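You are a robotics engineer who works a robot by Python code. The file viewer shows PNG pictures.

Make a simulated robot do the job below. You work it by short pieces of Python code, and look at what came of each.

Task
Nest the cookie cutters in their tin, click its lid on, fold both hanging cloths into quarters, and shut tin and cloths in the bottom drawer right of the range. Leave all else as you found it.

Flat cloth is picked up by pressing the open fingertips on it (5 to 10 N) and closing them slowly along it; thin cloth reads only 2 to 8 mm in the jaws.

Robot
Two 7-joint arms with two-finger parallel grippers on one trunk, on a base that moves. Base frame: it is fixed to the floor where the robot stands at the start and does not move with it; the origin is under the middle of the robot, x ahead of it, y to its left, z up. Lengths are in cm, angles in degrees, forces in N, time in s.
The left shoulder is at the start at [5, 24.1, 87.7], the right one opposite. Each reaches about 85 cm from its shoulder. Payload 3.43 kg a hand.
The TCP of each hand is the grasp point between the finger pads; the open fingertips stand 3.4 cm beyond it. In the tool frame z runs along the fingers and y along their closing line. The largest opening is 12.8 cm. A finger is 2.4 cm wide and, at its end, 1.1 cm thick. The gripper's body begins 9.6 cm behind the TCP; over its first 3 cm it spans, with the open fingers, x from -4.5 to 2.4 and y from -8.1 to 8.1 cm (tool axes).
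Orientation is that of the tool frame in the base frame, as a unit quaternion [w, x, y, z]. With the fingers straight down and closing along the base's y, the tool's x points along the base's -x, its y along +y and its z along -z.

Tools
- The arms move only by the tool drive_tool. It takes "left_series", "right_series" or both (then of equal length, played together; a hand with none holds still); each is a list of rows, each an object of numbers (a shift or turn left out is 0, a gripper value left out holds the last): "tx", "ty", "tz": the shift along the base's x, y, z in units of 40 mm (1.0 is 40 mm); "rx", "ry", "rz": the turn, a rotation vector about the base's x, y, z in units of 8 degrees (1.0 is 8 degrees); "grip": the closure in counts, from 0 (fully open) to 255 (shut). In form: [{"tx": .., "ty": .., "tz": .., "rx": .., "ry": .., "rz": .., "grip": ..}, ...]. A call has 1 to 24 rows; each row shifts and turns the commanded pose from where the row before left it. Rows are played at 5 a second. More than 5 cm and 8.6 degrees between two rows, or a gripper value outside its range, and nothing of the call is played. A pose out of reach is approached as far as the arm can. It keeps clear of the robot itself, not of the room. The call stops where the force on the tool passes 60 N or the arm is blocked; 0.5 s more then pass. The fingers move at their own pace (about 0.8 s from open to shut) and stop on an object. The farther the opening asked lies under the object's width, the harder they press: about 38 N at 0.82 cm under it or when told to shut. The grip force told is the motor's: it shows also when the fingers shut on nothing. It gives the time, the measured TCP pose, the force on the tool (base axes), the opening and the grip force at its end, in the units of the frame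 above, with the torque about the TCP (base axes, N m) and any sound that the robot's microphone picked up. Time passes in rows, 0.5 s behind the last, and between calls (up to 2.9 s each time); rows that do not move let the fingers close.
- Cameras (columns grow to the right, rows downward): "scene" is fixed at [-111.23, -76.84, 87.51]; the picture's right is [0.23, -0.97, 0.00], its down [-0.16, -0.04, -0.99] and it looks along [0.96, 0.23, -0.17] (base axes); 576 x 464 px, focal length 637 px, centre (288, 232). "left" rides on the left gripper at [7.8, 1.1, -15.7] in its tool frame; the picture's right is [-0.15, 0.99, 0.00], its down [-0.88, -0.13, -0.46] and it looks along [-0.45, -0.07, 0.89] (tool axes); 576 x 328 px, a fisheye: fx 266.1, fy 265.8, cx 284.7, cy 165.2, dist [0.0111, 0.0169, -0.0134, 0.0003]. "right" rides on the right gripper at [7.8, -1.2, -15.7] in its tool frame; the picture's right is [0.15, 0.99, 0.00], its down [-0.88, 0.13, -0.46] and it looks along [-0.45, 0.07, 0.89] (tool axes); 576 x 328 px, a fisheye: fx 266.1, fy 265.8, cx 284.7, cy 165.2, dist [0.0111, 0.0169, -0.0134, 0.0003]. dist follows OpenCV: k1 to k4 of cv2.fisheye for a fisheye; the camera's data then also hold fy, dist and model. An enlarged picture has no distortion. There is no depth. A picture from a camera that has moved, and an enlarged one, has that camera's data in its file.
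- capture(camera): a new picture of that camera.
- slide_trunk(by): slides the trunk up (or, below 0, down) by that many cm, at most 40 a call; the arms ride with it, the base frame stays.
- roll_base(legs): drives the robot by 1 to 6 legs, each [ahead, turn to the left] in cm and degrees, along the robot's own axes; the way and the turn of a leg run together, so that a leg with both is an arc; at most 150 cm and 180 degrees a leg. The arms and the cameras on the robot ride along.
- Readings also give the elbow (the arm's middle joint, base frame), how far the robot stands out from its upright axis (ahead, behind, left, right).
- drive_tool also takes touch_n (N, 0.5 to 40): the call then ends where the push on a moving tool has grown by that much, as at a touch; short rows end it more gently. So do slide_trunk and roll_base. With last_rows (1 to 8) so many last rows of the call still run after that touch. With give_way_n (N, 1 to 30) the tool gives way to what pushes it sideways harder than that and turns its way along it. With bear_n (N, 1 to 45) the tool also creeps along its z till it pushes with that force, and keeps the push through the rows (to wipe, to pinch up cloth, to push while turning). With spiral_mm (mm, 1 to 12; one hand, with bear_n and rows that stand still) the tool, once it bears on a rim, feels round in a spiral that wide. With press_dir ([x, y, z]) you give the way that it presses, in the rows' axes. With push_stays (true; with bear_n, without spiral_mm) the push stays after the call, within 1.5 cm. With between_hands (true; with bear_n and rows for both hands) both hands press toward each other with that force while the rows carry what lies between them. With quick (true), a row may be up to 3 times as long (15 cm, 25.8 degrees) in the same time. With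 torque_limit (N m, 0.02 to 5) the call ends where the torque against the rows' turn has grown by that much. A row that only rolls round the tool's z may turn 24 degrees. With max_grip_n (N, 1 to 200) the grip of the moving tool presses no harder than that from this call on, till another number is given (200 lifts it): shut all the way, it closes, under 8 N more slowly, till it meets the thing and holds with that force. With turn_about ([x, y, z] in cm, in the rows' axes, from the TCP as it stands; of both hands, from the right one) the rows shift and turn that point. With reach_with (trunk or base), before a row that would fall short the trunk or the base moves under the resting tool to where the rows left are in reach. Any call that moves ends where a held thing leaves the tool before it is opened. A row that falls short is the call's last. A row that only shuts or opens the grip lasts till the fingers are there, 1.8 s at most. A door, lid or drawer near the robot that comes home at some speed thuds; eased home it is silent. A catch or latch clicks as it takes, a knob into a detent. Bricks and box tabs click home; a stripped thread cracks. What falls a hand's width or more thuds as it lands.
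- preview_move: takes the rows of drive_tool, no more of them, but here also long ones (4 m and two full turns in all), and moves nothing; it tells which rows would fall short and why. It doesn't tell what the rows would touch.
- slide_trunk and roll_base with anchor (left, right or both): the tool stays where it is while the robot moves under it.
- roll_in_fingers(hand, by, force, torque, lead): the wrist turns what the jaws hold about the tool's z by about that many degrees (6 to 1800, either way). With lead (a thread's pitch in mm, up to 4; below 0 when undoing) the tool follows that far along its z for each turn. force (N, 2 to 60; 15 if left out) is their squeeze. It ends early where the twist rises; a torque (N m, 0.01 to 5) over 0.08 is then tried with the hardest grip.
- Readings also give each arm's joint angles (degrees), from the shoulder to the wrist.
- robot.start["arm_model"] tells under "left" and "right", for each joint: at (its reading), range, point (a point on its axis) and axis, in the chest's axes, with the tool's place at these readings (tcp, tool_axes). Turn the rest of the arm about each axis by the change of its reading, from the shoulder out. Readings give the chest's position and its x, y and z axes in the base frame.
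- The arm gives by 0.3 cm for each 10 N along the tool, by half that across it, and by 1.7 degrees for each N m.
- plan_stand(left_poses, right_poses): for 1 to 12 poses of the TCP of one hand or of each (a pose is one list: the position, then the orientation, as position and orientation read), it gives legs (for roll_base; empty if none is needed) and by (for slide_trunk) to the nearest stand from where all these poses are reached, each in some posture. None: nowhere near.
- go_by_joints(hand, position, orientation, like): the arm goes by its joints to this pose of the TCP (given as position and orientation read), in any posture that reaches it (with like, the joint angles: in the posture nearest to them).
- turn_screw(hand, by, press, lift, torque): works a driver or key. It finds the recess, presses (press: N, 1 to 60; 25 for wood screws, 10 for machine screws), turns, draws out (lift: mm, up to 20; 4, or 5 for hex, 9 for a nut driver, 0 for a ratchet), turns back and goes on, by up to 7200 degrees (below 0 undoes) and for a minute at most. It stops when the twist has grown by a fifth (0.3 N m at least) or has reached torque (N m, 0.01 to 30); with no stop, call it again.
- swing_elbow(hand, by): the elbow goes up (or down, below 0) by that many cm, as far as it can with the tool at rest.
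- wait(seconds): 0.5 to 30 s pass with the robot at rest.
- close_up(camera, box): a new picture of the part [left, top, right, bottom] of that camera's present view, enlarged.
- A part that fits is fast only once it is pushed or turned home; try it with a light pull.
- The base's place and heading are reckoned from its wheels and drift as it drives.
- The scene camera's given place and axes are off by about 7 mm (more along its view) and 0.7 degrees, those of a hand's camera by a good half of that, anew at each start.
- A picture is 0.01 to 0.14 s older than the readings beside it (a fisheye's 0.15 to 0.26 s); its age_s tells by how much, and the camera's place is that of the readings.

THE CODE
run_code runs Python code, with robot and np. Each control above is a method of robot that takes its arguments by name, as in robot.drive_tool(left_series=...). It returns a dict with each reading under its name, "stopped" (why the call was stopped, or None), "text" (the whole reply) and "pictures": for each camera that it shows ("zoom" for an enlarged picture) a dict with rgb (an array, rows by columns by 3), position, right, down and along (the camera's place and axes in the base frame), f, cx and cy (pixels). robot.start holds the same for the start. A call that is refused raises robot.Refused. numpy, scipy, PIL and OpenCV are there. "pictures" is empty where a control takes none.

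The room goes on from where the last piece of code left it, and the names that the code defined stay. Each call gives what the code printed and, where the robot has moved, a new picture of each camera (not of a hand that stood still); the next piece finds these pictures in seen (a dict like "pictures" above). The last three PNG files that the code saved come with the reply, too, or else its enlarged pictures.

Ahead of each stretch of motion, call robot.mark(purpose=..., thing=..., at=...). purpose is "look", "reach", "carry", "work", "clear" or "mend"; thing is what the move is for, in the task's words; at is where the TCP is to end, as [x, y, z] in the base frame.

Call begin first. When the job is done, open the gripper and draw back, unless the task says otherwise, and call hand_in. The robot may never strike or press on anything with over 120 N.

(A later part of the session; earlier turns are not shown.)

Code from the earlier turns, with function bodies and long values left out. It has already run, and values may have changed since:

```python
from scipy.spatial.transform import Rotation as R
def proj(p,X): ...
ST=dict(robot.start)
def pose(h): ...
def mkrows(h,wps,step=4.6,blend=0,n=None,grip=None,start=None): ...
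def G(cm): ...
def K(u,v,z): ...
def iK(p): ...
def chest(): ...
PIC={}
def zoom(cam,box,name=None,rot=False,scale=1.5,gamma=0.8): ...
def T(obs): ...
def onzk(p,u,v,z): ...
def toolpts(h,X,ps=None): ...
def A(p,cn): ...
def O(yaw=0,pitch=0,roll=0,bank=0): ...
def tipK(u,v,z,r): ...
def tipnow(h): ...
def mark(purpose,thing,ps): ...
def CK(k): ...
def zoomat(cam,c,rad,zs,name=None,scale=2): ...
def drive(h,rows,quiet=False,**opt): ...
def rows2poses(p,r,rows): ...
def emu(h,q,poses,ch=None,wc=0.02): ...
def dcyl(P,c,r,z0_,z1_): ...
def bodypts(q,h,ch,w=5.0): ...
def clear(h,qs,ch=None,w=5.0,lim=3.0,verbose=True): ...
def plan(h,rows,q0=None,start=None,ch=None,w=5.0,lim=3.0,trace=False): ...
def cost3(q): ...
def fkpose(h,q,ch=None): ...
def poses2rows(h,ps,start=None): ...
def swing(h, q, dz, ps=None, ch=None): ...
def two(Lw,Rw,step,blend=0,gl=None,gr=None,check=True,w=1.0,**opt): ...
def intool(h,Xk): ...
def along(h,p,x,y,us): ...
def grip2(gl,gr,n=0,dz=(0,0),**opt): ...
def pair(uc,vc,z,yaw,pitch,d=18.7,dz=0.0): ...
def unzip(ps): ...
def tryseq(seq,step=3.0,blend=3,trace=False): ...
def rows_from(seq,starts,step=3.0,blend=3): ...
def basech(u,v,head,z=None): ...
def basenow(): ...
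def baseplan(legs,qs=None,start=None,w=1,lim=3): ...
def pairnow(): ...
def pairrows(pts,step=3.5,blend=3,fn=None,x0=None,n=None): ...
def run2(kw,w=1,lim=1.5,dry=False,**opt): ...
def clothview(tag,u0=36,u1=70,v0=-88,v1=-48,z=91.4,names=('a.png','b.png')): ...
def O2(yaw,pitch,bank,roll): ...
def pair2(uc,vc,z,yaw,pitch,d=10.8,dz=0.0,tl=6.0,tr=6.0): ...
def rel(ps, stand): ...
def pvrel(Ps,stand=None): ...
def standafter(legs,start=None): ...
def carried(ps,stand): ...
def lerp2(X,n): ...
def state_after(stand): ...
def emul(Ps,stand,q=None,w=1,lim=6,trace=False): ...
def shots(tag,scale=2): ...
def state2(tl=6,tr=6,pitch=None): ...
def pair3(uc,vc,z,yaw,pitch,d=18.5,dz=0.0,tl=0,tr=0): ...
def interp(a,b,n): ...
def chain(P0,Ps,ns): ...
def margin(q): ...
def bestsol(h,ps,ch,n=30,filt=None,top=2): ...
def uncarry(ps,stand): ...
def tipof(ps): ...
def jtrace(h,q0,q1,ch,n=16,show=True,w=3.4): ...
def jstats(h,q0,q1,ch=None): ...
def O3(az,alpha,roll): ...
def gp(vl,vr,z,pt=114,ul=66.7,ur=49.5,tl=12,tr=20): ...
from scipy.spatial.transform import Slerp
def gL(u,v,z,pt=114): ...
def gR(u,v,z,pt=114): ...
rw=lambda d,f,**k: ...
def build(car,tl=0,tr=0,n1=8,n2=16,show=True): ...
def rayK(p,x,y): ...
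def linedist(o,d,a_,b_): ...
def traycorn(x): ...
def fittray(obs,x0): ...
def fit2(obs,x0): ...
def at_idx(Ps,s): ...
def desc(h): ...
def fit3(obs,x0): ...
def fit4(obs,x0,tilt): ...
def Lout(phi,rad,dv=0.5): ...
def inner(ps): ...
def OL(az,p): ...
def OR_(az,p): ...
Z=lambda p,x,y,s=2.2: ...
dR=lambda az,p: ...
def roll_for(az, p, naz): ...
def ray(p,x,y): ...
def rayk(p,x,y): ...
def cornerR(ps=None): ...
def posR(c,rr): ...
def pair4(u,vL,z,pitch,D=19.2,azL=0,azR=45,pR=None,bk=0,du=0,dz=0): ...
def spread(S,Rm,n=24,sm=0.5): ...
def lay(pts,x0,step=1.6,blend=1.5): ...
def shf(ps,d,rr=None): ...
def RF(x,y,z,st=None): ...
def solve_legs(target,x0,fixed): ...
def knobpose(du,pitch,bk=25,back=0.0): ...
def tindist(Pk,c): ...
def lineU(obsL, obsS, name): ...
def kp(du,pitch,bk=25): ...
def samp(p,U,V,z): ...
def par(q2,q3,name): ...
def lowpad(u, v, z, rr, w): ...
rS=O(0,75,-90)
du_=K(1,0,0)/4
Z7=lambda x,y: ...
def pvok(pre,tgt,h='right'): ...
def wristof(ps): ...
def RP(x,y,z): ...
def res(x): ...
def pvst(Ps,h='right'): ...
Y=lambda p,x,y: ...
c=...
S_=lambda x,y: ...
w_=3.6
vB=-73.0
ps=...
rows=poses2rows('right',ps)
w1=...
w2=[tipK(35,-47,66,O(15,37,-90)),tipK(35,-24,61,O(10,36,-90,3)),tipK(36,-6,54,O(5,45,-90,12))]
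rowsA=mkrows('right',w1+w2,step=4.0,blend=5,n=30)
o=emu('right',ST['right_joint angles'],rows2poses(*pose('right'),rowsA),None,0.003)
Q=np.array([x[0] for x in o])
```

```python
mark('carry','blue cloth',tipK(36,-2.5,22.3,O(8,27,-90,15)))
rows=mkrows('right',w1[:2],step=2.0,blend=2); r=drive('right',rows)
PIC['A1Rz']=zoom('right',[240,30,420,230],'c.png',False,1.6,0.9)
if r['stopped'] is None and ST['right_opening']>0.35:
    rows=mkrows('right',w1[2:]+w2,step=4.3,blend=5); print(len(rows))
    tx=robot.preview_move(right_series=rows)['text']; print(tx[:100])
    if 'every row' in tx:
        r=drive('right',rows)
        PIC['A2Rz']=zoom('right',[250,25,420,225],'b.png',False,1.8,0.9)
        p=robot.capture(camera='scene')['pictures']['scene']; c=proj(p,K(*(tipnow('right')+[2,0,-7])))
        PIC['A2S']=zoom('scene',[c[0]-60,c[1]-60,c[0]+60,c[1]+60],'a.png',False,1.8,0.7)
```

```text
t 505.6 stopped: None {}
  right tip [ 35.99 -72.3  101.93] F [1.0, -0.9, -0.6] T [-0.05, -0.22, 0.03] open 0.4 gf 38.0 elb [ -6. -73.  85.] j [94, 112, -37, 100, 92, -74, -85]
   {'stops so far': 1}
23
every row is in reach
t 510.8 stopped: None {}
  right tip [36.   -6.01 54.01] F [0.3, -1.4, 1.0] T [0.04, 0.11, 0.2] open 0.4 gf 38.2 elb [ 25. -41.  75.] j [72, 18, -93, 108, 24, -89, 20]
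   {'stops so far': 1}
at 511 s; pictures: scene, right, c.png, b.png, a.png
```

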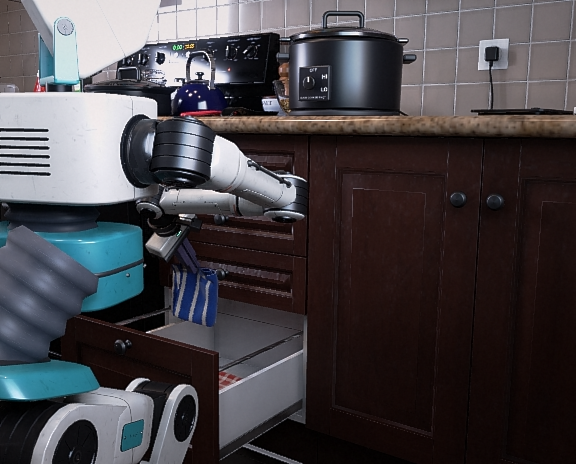

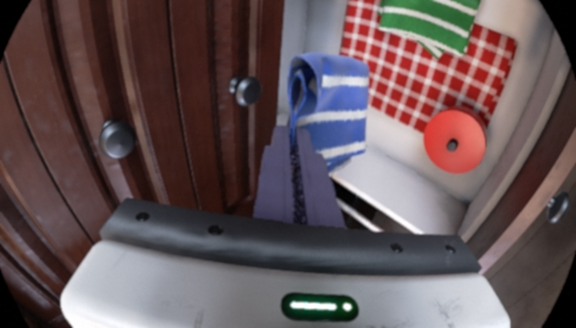

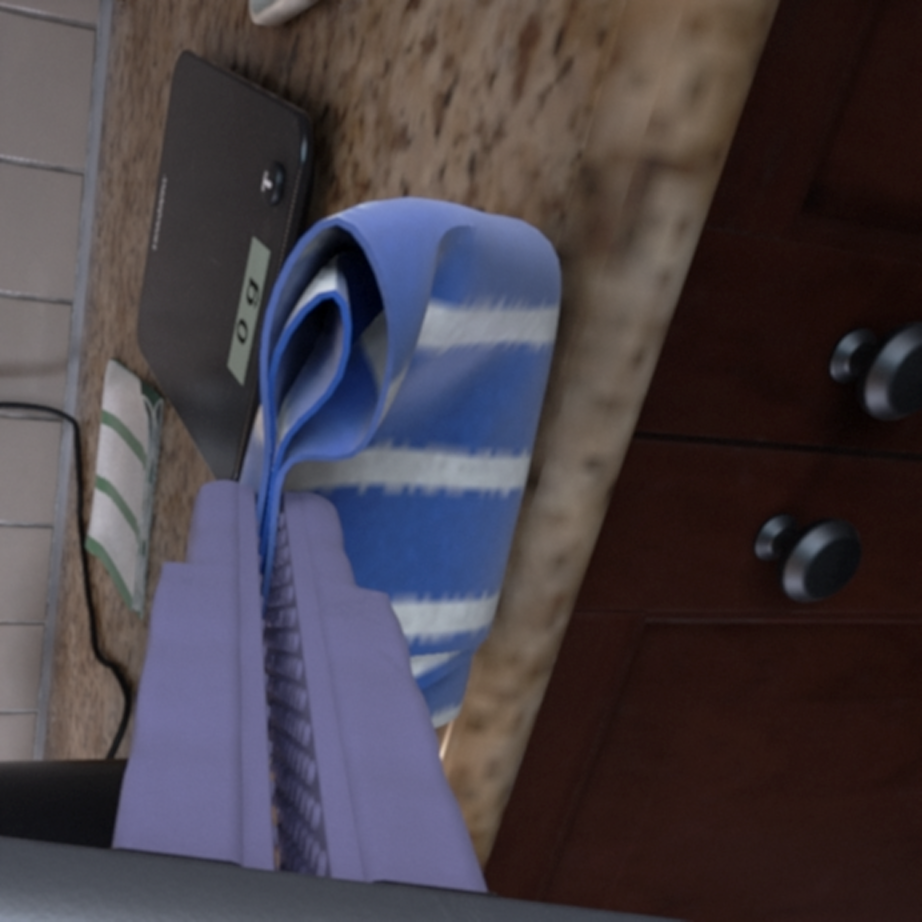

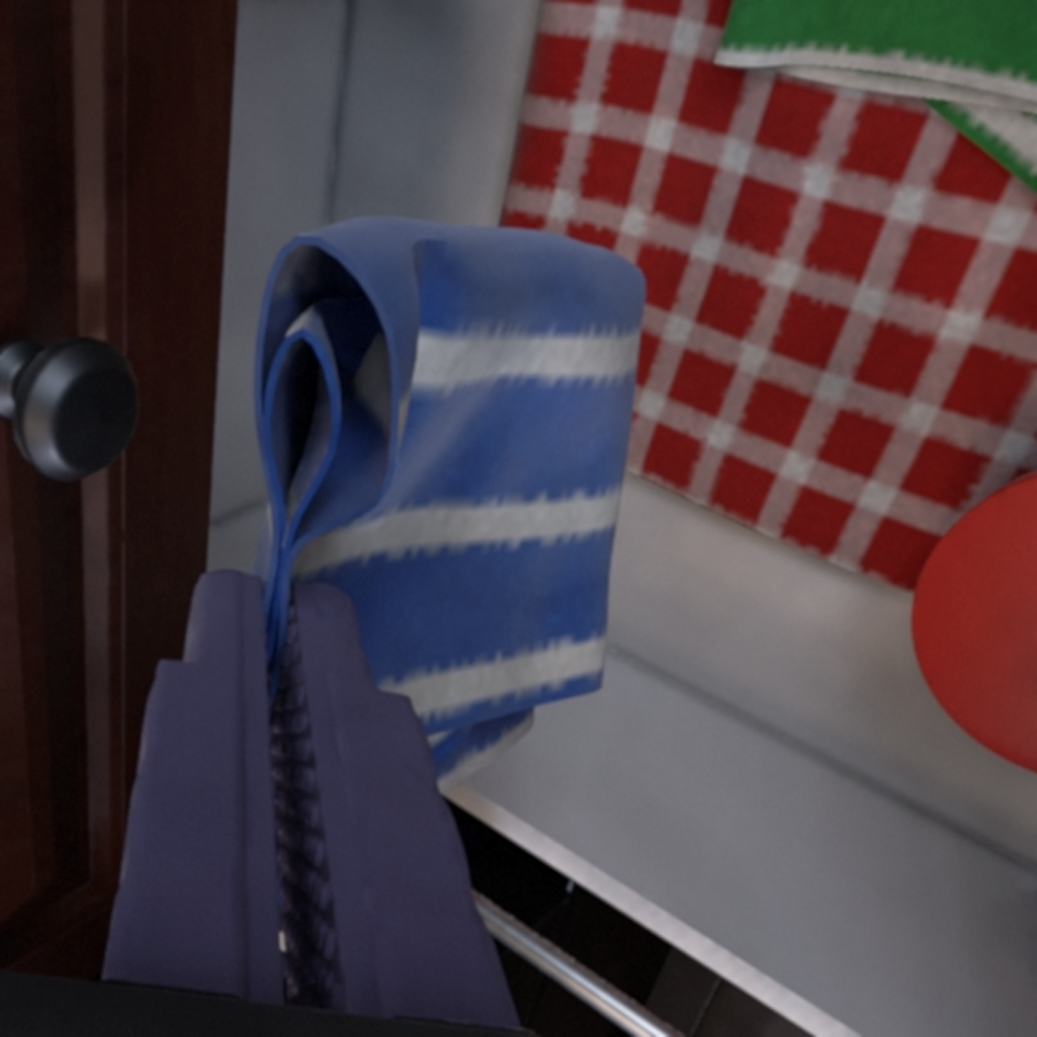

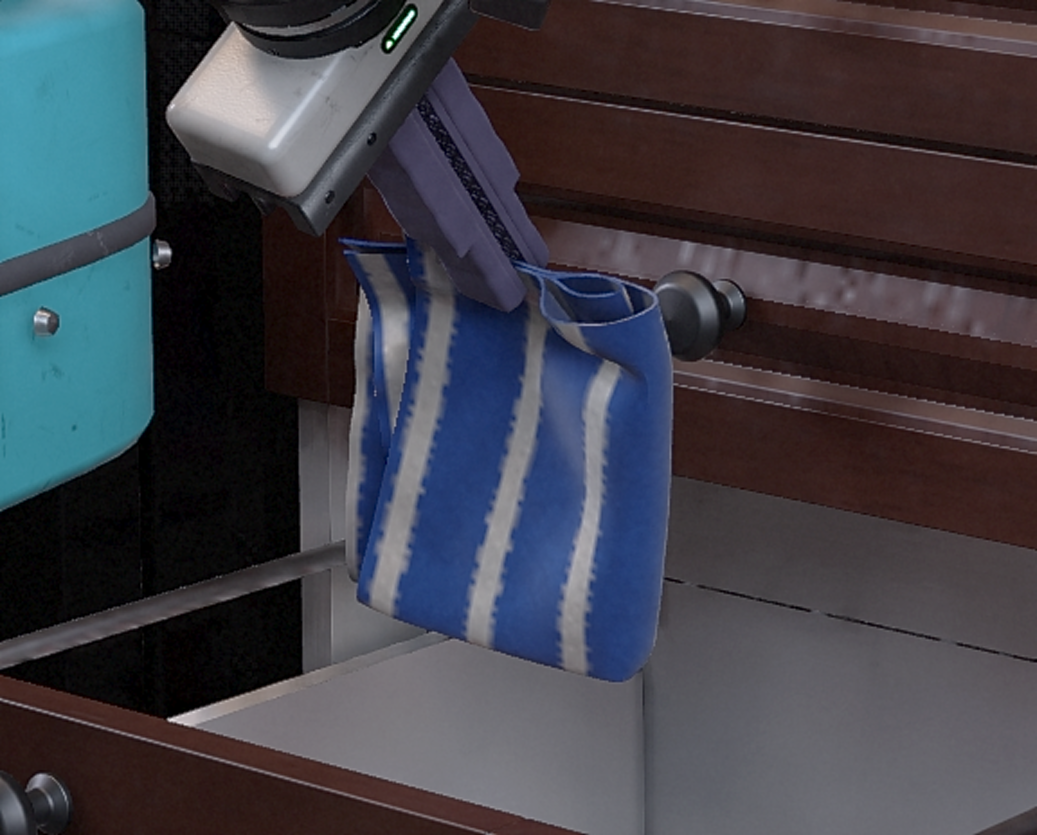

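```python
PIC['A2Lz']=zoom('left',[400,0,560,110],'c.png',False,1.8,0.8)
zR=A(PIC['A2Rz'],'R'); zS=PIC['A2S']; zL=A(PIC['A2Lz'],'L')
off=(proj(zS,toolpts('right',[1.2,0,3.4]))+0.27)*1.8-np.array([537,283]); print(off)
S_=lambda x,y:Z(zS,x+off[0],y+off[1],1.8)
print('tip',tipnow('right'))
print('BL near',T([Y(zR,601,686),S_(358,600)])); print('stripe1',T([Y(zR,638,352),S_(574,673)])); print('BR',T([Y(zR,640,275),S_(635,678)]));print('BL far',T([Y(zR,532,722),S_(353,578)]))
print('green left edge',[onzk(zR,x/1.8,y/1.8,z).round(1).tolist() for x,y,z in((715,62,21),(930,100,19.5))])
```

```text
[-33.48 -38.13]
tip [36.   -6.01 54.01]
BL near (array([34.94,  0.64, 41.19]), [0.17, 0.17])
stripe1 (array([37.47, -7.46, 39.26]), [0.18, 0.18])
BR (array([38.19, -9.37, 39.19]), [0.08, 0.08])
BL far (array([36.65,  2.73, 41.29]), [0.04, 0.04])
green left edge [[46.7, -11.4, 21.0], [39.5, -11.3, 19.5]]
at 511 s; pictures: c.png
```

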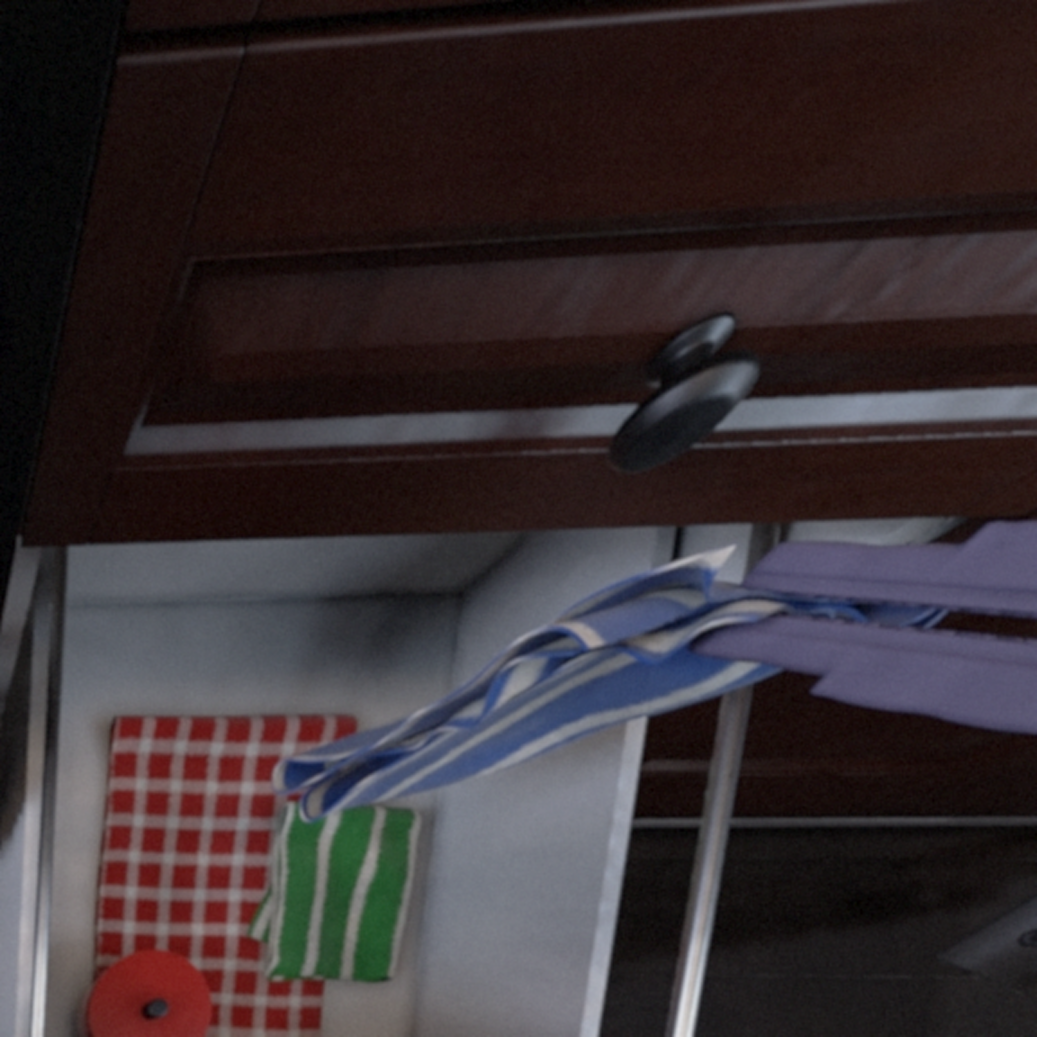

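```python
inB=[tipK(40,-3.8,43,O(3,50,-90,12)),tipK(48.5,-2.6,35.2,O(2,57,-90,12))]
layB=[tipK(48.4,-2.6,33.2,O(2,56,-90,12)),tipK(46,-2.7,31.6,O(3,52,-90,12)),tipK(43,-2.8,29.4,O(4,45,-90,12)),tipK(39.8,-2.9,26.2,O(5,37,-90,13)),tipK(36.6,-3,22.4,O(5,28,-90,13))]
rows=mkrows('right',inB,step=2.6,blend=3); q,ps=plan('right',rows,w=0.5,lim=3.5)
rows2=mkrows('right',layB,step=1.5,blend=0.8,start=ps); plan('right',rows2,q0=q,start=ps,w=0.5,lim=3.5)
print(robot.preview_move(right_series=poses2rows('right',inB+layB))['text'][:200])
def fingerpts(ps,w):
    g=np.array([[x,s*(w/2+t),z] for x in(-1.2,0,1.2) for s in(-1,1) for z in np.arange(-9.6,3.5,0.5) for t in(0,1.1 if z>0.5 else 1.7)]); return iK((ps[0]+ps[1].apply(g)).T).T
for w in(0.4,4.5,6): print(w,tindist(fingerpts(layB[-1],w),np.array([26.5,1.6,24.5])).min().round(2))
```

```text
right 11 rows; max err 0.0 0.0 end q [  54.   -5. -103.   43.   -1.  -55.   32.] elbow [ 18. -30.  66.]
   right close: {('body', 'cabinet'): (2.7, 10), ('body', 'knobs'): (2.5, 10), ('fingers', 'cabinet'): (0.0, 9)}
right 15 rows; max err 0.0 0.0 end q [ 47.  -2. -98.  44.  25. -40.   7.] elbow [ 16. -33.  63.]
   right close: {('body', 'cabinet'): (2.8, 0), ('body', 'knobs'): (2.7, 0), ('fingers', 'cabinet'): (0.0, 0), ('fingers', 'dfloor'): (3.0, 14)}
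every row is in reach
0.4 2.25
4.5 0.61
6 0.09
at 511 s; pictures: scene
```

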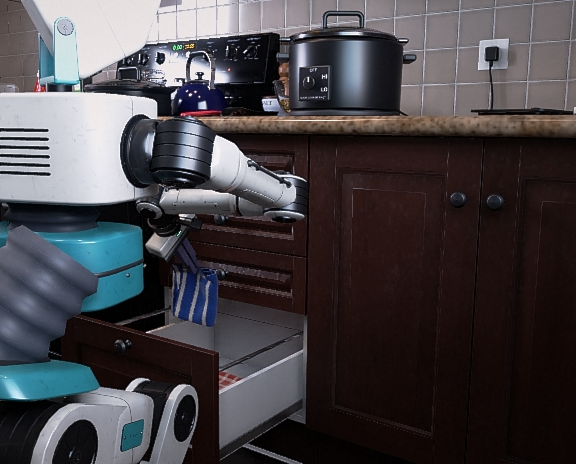

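```python
r=drive('right',rows)
PIC['A3Lz']=zoom('left',[380,0,500,90],'a.png',False,1.8,0.8)
PIC['A3Rz']=zoom('right',[250,25,420,225],'b.png',False,1.8,0.9)
p=robot.capture(camera='scene')['pictures']['scene']; c=proj(p,K(*(tipnow('right')+[0,0,-4])))
PIC['A3S']=zoom('scene',[c[0]-60,c[1]-60,c[0]+60,c[1]+60],'c.png',False,1.8,0.7)
```

```text
t 514.0 stopped: None {}
  right tip [48.49 -2.62 35.21] F [0.7, -1.2, 2.1] T [0.13, 0.36, 0.16] open 0.4 gf 37.8 elb [ 18. -30.  66.] j [54, -5, -104, 44, -1, -55, 33]
   {'stops so far': 1}
at 515 s; pictures: scene, right, a.png, b.png, c.png
```

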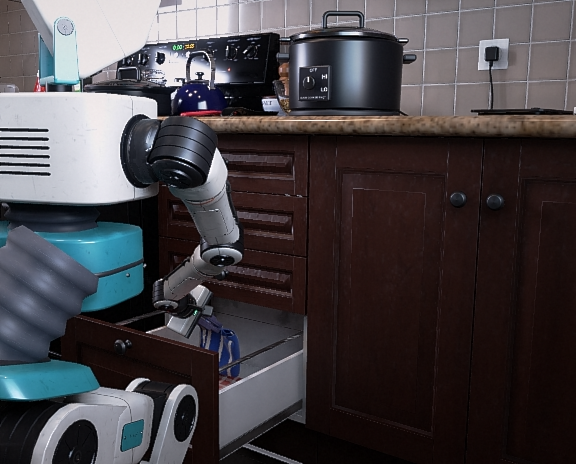

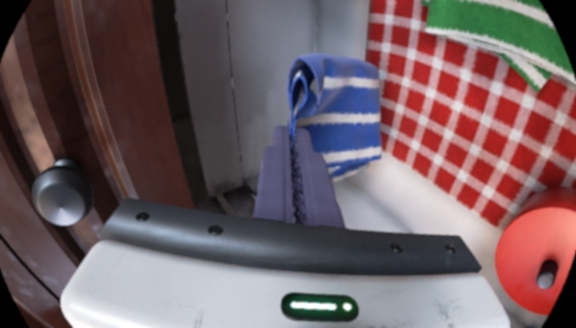

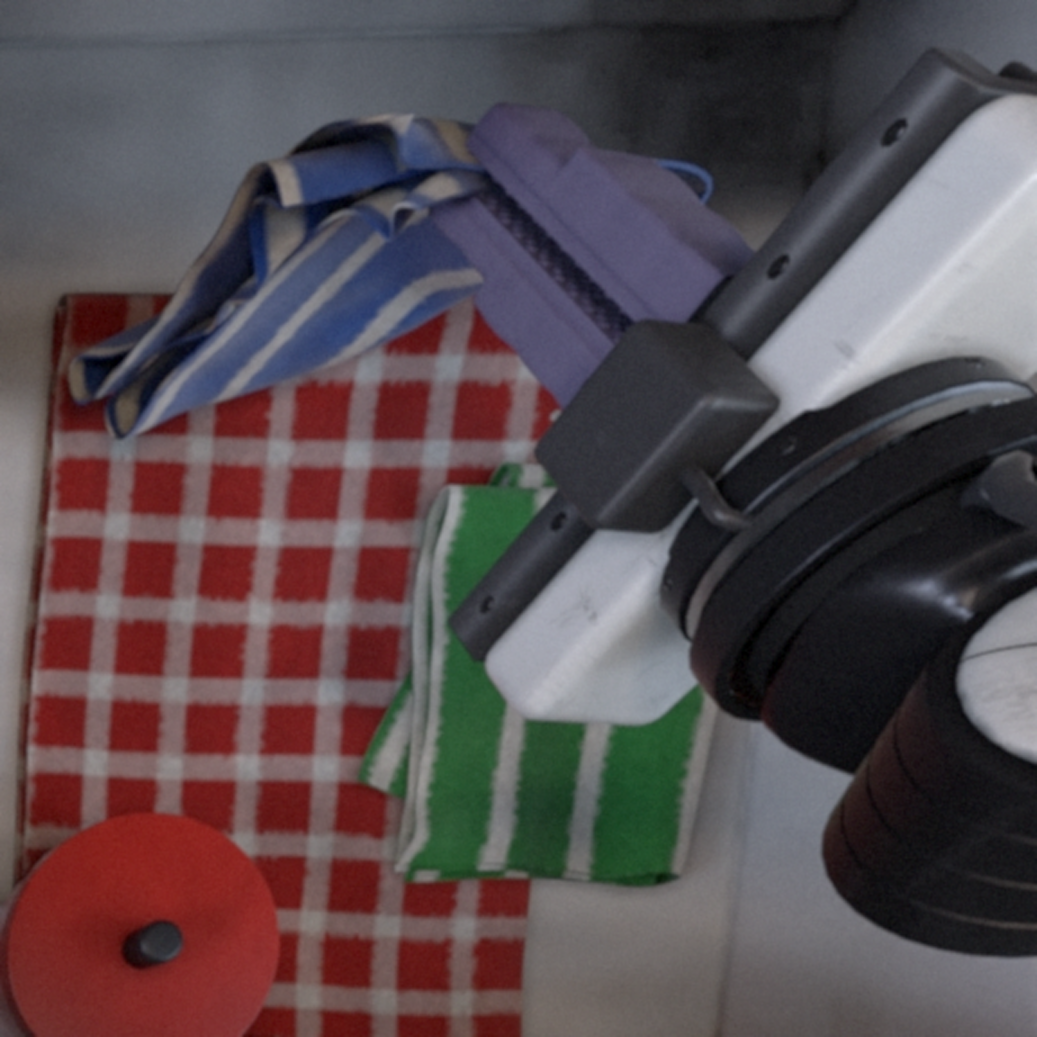

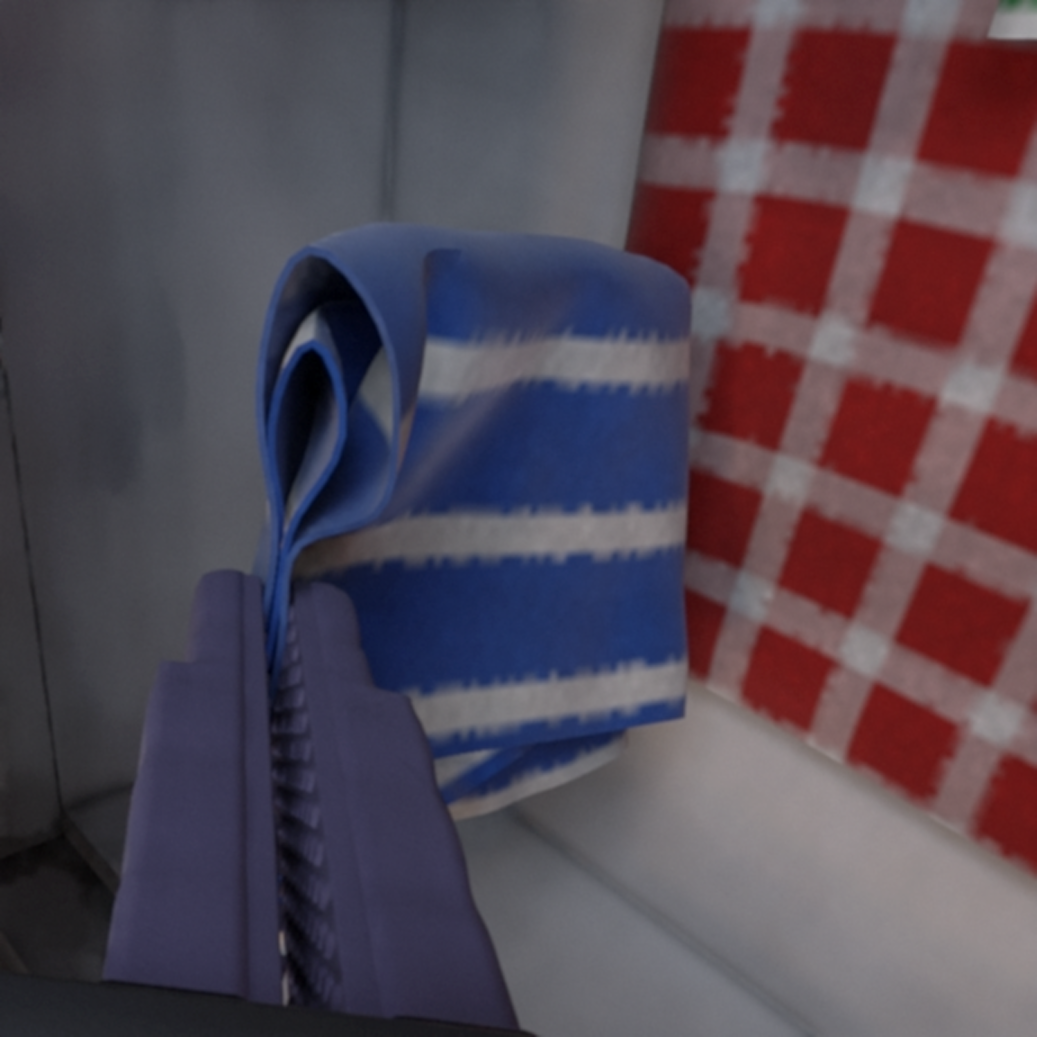

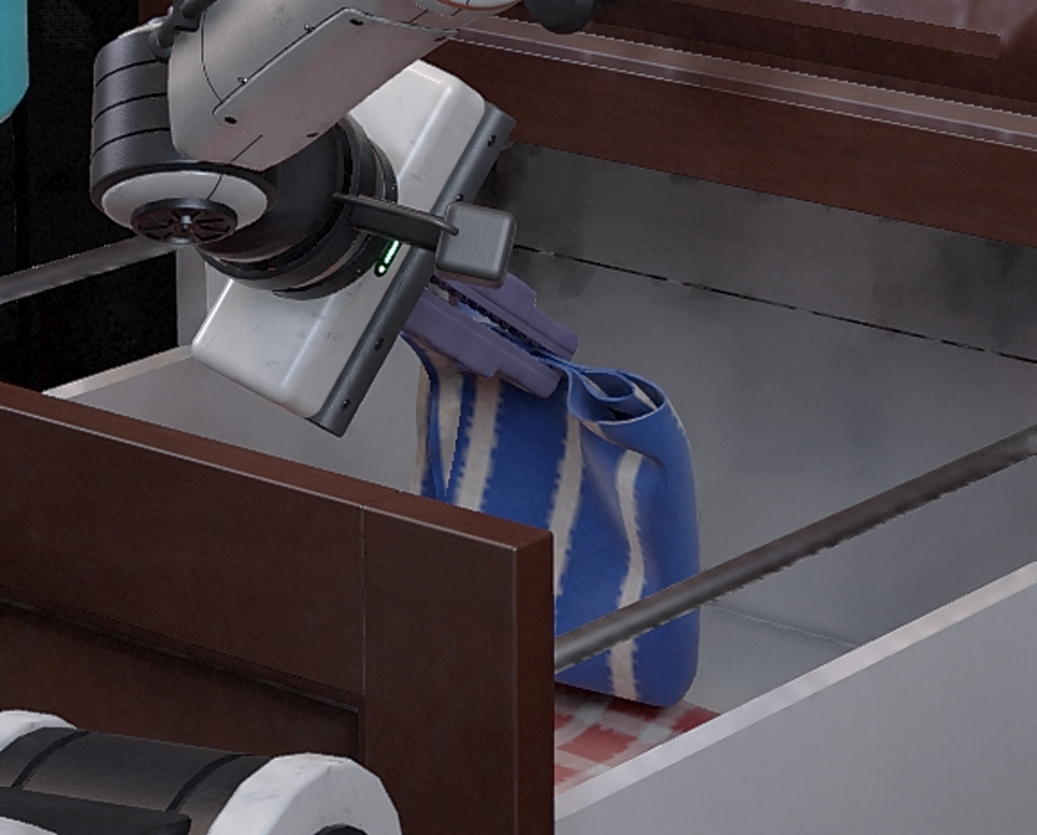

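```python
rows2=mkrows('right',layB,step=1.5,blend=0.8); print(len(rows2), robot.preview_move(right_series=rows2)['text'][:100])
r=drive('right',rows2)
PIC['A4Lz']=zoom('left',[380,0,500,110],'a.png',False,1.8,0.8)
PIC['A4Rz']=zoom('right',[150,15,390,245],'b.png',False,1.8,0.9)
```

```text
15 every row is in reach
t 518.0 stopped: None {}
  right tip [36.59 -2.94 22.38] F [1.2, 0.4, -0.3] T [-0.01, -0.01, -0.03] open 0.4 gf 38.8 elb [ 17. -32.  64.] j [48, -3, -102, 43, 28, -40, 9]
   {'stops so far': 1}
at 518 s; pictures: scene, right, a.png, b.png
```

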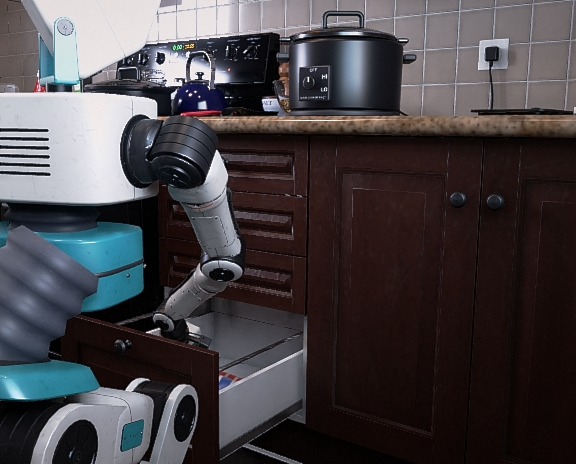

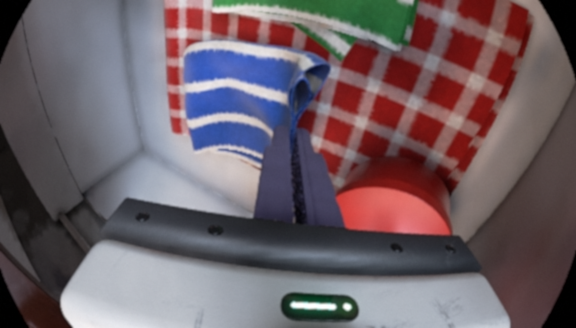

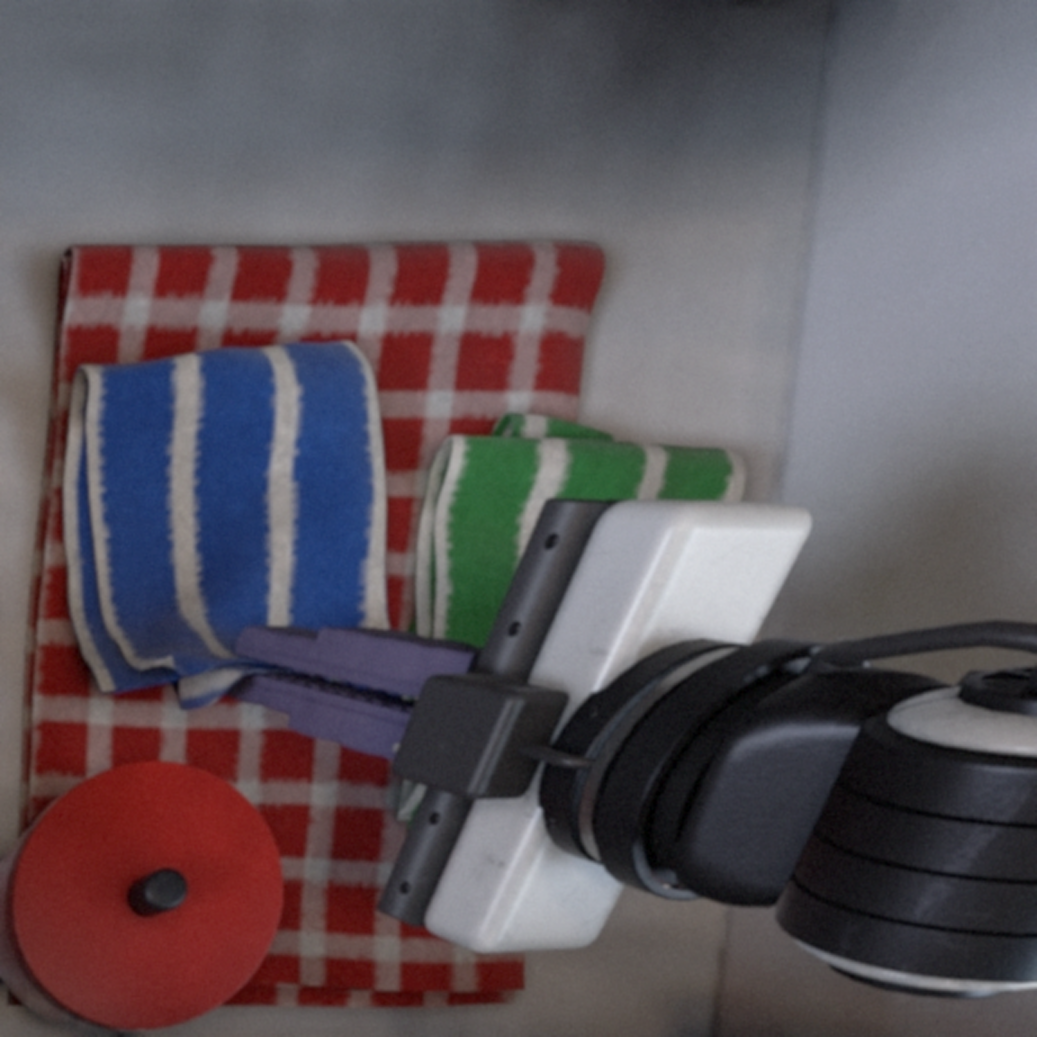

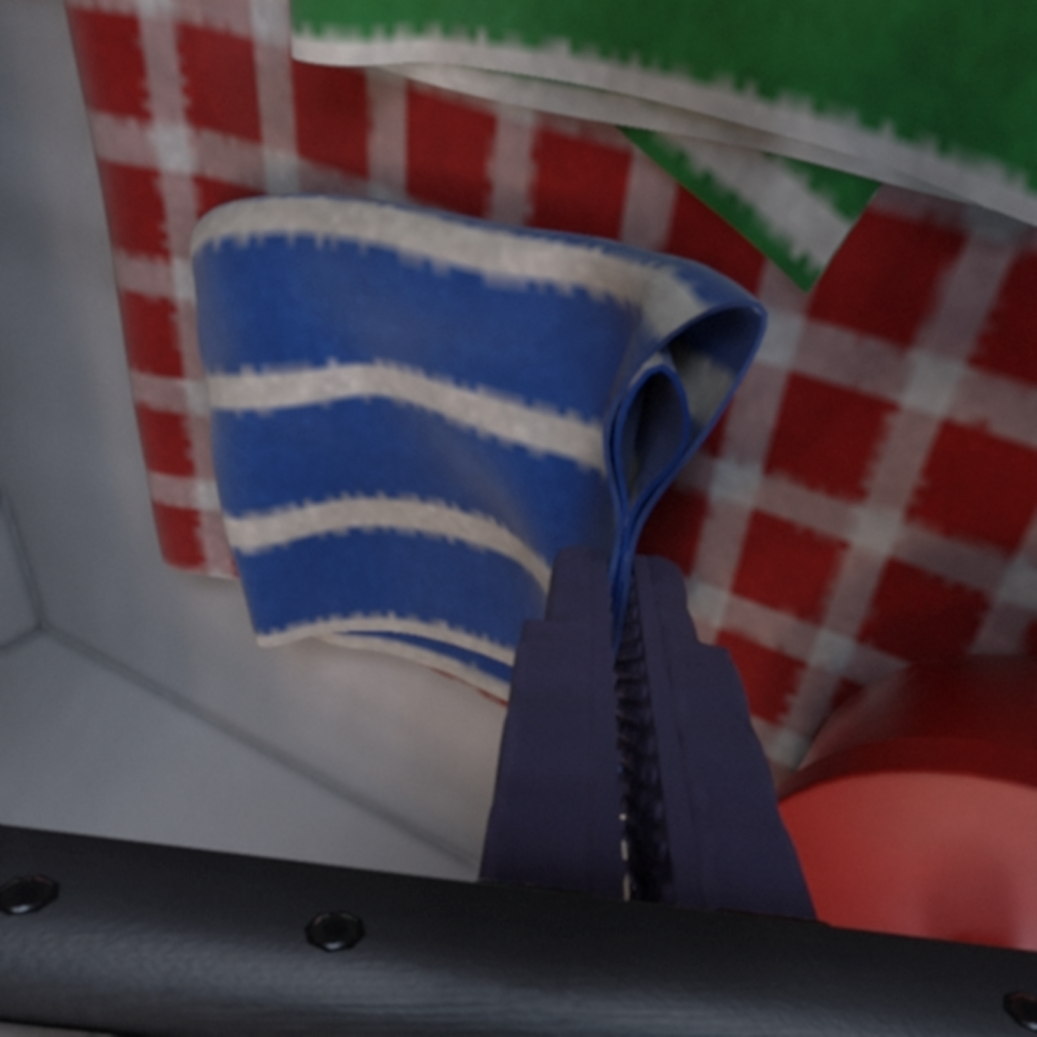

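```python
mark('clear','blue cloth',tipK(35,-3.5,30,O(5,25,-90,13)))
r=drive('right',[dict(grip=G(4.4))])
PIC['A5Lz']=zoom('left',[380,0,500,110],'a.png',False,1.8,0.8)
PIC['A5Rz']=zoom('right',[150,15,390,245],'b.png',False,1.8,0.9)
```

```text
t 519.0 stopped: None {}
  right tip [36.63 -3.02 22.38] F [0.0, 1.6, 0.2] T [-0.18, 0.0, -0.19] open 4.43 gf 0.1 elb [ 17. -32.  64.] j [48, -2, -102, 43, 27, -40, 9]
   {'left_mean force': [2.51, 0.26, 0.74], 'right_mean force': [0.45, 1.15, 0.08], 'stops so far': 1}
at 519 s; pictures: scene, right, a.png, b.png
```

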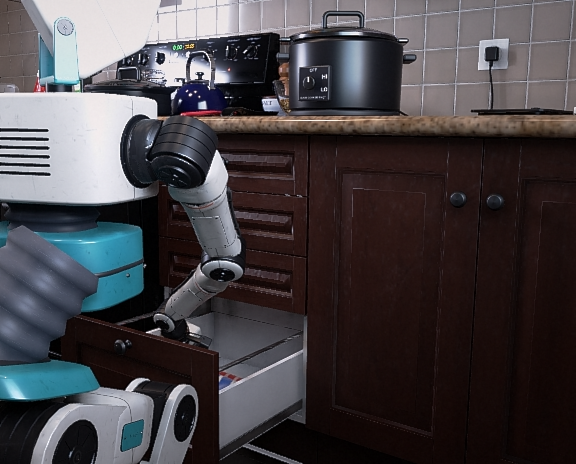

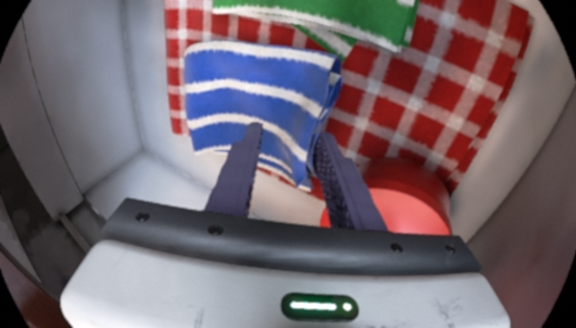

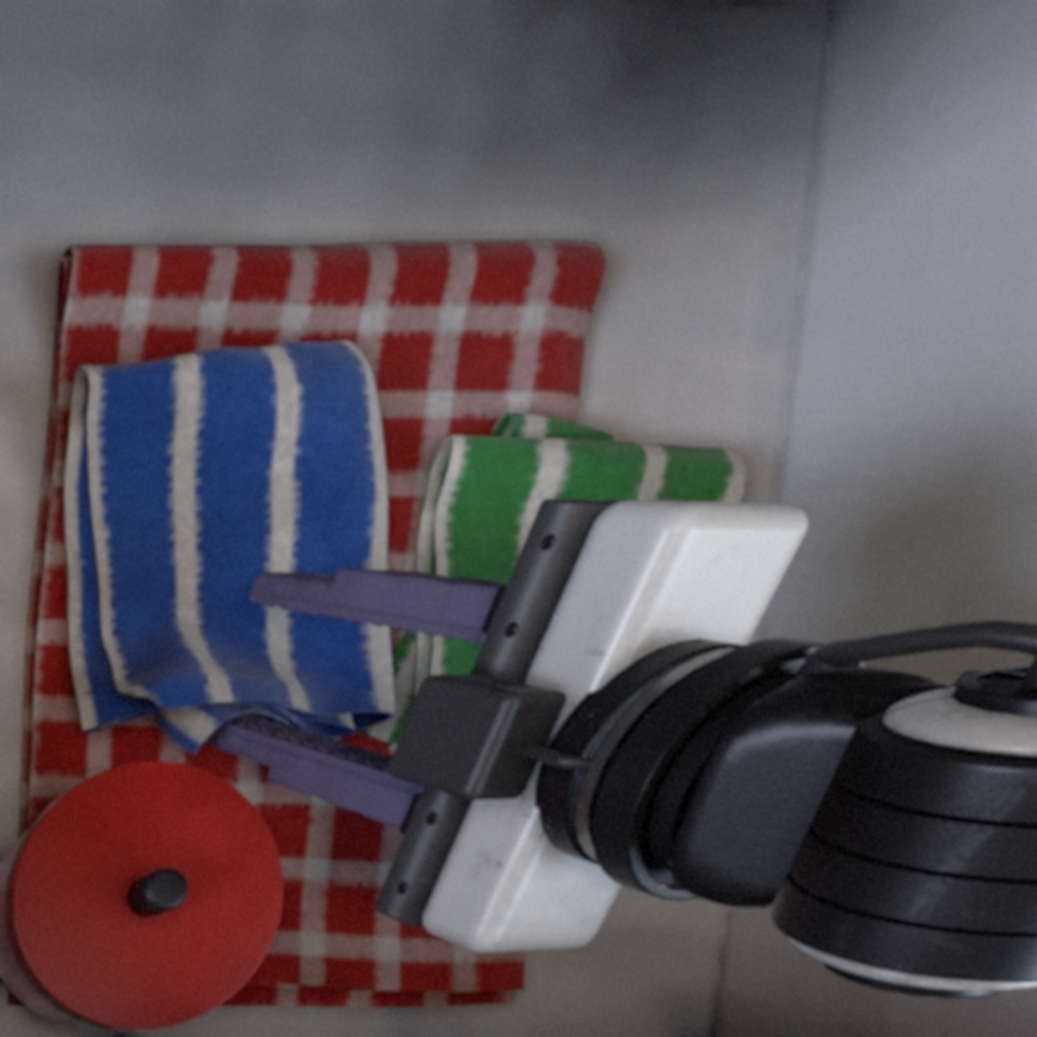

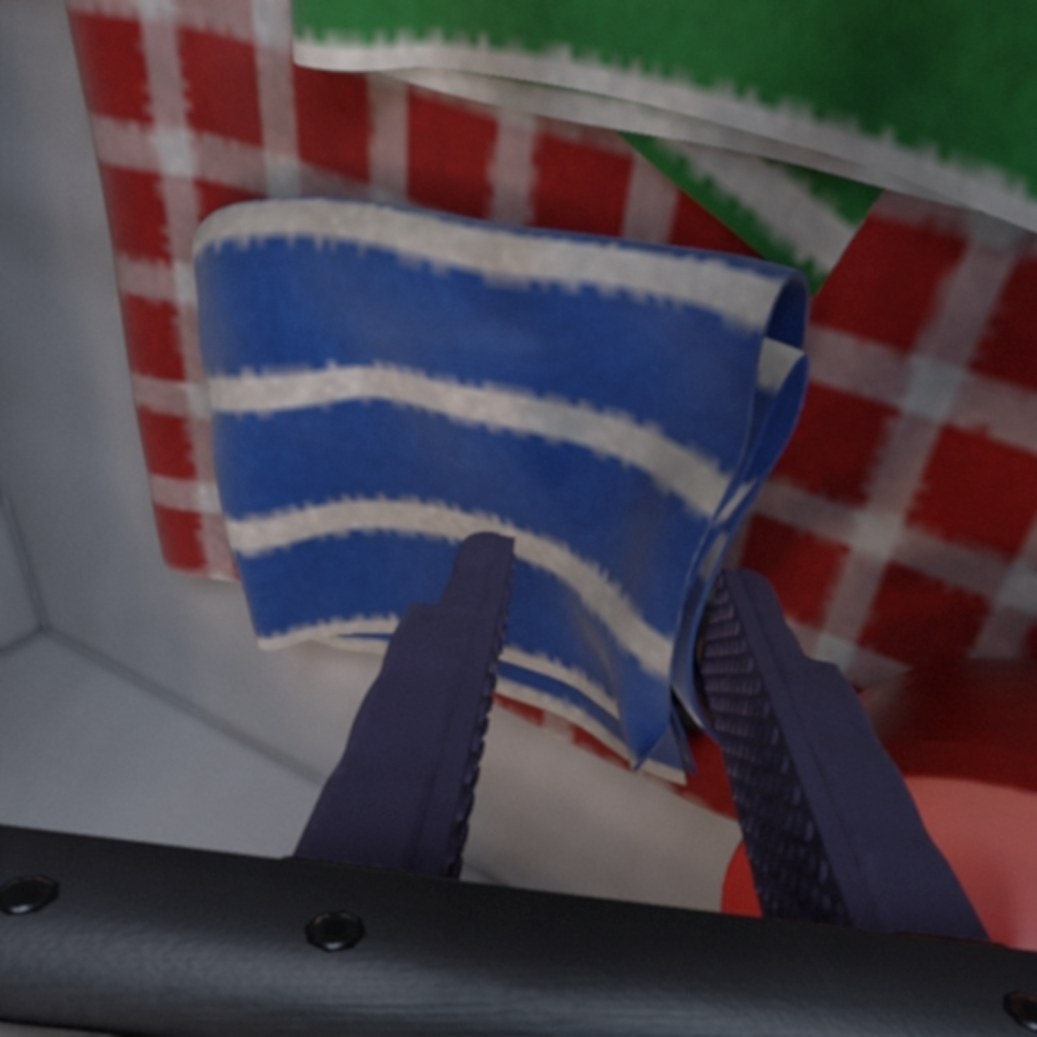

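```python
p,rr=pose('right')
KN=np.array([45.65,-6.15,40.45])
Wa=(p-rr.apply([0,0,7]),rr); preK=knobpose(-33.4,2,25,7.0); gK=knobpose(-33.4,2,25)
s=Slerp([0,1],R.concatenate([rr,preK[1]]))
wps=[Wa,tipK(31,-6,41,s(0.15)),tipK(24,-7.5,50,s(0.5)),preK]
rows=mkrows('right',wps,step=4.2,blend=3); rows[4]['grip']=G(6); print(len(rows),tipof(preK))
q,ps=plan('right',rows,w=6,lim=4); print(robot.preview_move(right_series=rows)['text'][:200])
push=[knobpose(-24,13),knobpose(-16,24),knobpose(-8,35),knobpose(0.3,45)]
print(robot.preview_move(right_series=poses2rows('right',wps+[gK]+push))['text'][:200])
PS=rows2poses(*pose('right'),rows); print([round(float(tindist(fingerpts(x,4.4),np.array([26.5,1.6,24.5])).min()),1) for x in PS[:6]])
oR=emu('right',ST['right_joint angles'],PS,None,0.003); ch=chest()
A_=bodypts(np.array(ST['left_joint angles']),'left',ch,4.5)
print([round(float(min((np.linalg.norm(X[:,None]-Y_[None],axis=2).min()-ra-rb) for k,(X,ra) in bodypts(b[0],'right',ch,6).items() for k2,(Y_,rb) in A_.items())),1) for b in oR][-6:])
```

```text
19 [12.04 -8.64 45.79]
right 19 rows; max err 0.0 0.0 end q [ 35.  26. -70. 128.  38. -86. 101.] elbow [ 16. -48.  61.]
   right close: {('forearm', 'panel'): (3.3, 0), ('body', 'panel'): (1.5, 2), ('fingers', 'panel'): (0.9, 17), ('fingers', 'dfloor'): (3.3, 0)}
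every row is in reach
every row is in reach
[0.7, 1.4, 4.9, 8.6, 12.5, 15.6]
[21.2, 21.7, 22.5, 23.0, 23.3, 23.4]
at 519 s; pictures: scene
```

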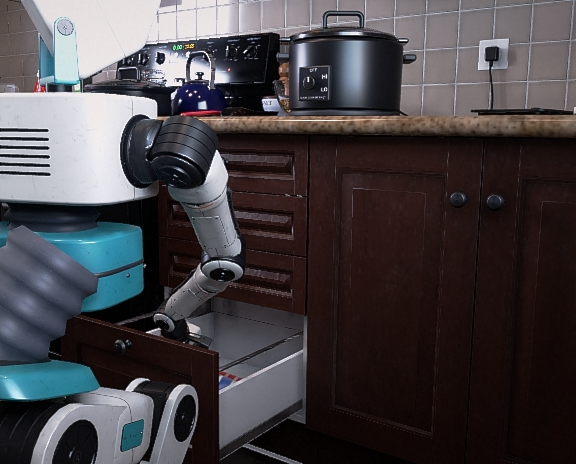

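```python
Wa=(p-rr.apply([0,0,4.5]),rr); preK=knobpose(-33.4,2,25,8.5)
wps=[Wa,tipK(33,-6,40,s(0.15)),tipK(25,-8,51,s(0.5)),preK]
rows=mkrows('right',wps,step=4.2,blend=3); rows[4]['grip']=G(6)
q,ps=plan('right',rows,w=6,lim=4); tx=robot.preview_move(right_series=rows)['text']; print(tx[:100])
mark('reach','bottom drawer knob',gK)
r=drive('right',rows)
PIC['A6Lz']=zoom('left',[375,0,495,125],'a.png',False,2,0.8)
PIC['A6Rz']=zoomat('right',K(KN[0]-33.4,KN[1],KN[2]),5,[KN[2]-4,KN[2]+4],'b.png',1.6)
```

```text
right 18 rows; max err 0.0 0.0 end q [ 38.  27. -70. 131.  41. -87. 103.] elbow [ 16. -49.  62.]
   right close: {('forearm', 'panel'): (3.3, 0), ('body', 'panel'): (2.7, 2), ('fingers', 'panel'): (2.1, 16), ('fingers', 'dfloor'): (3.4, 0)}
every row is in reach
t 523.0 stopped: None {}
  right tip [11.95 -9.29 47.22] F [0.3, 1.7, -1.0] T [-0.08, 0.01, 0.11] open 6.01 gf 0.1 elb [ 17. -49.  62.] j [38, 28, -71, 131, 41, -86, 104]
   {'stops so far': 1}
at 523 s; pictures: scene, right, a.png, b.png
```

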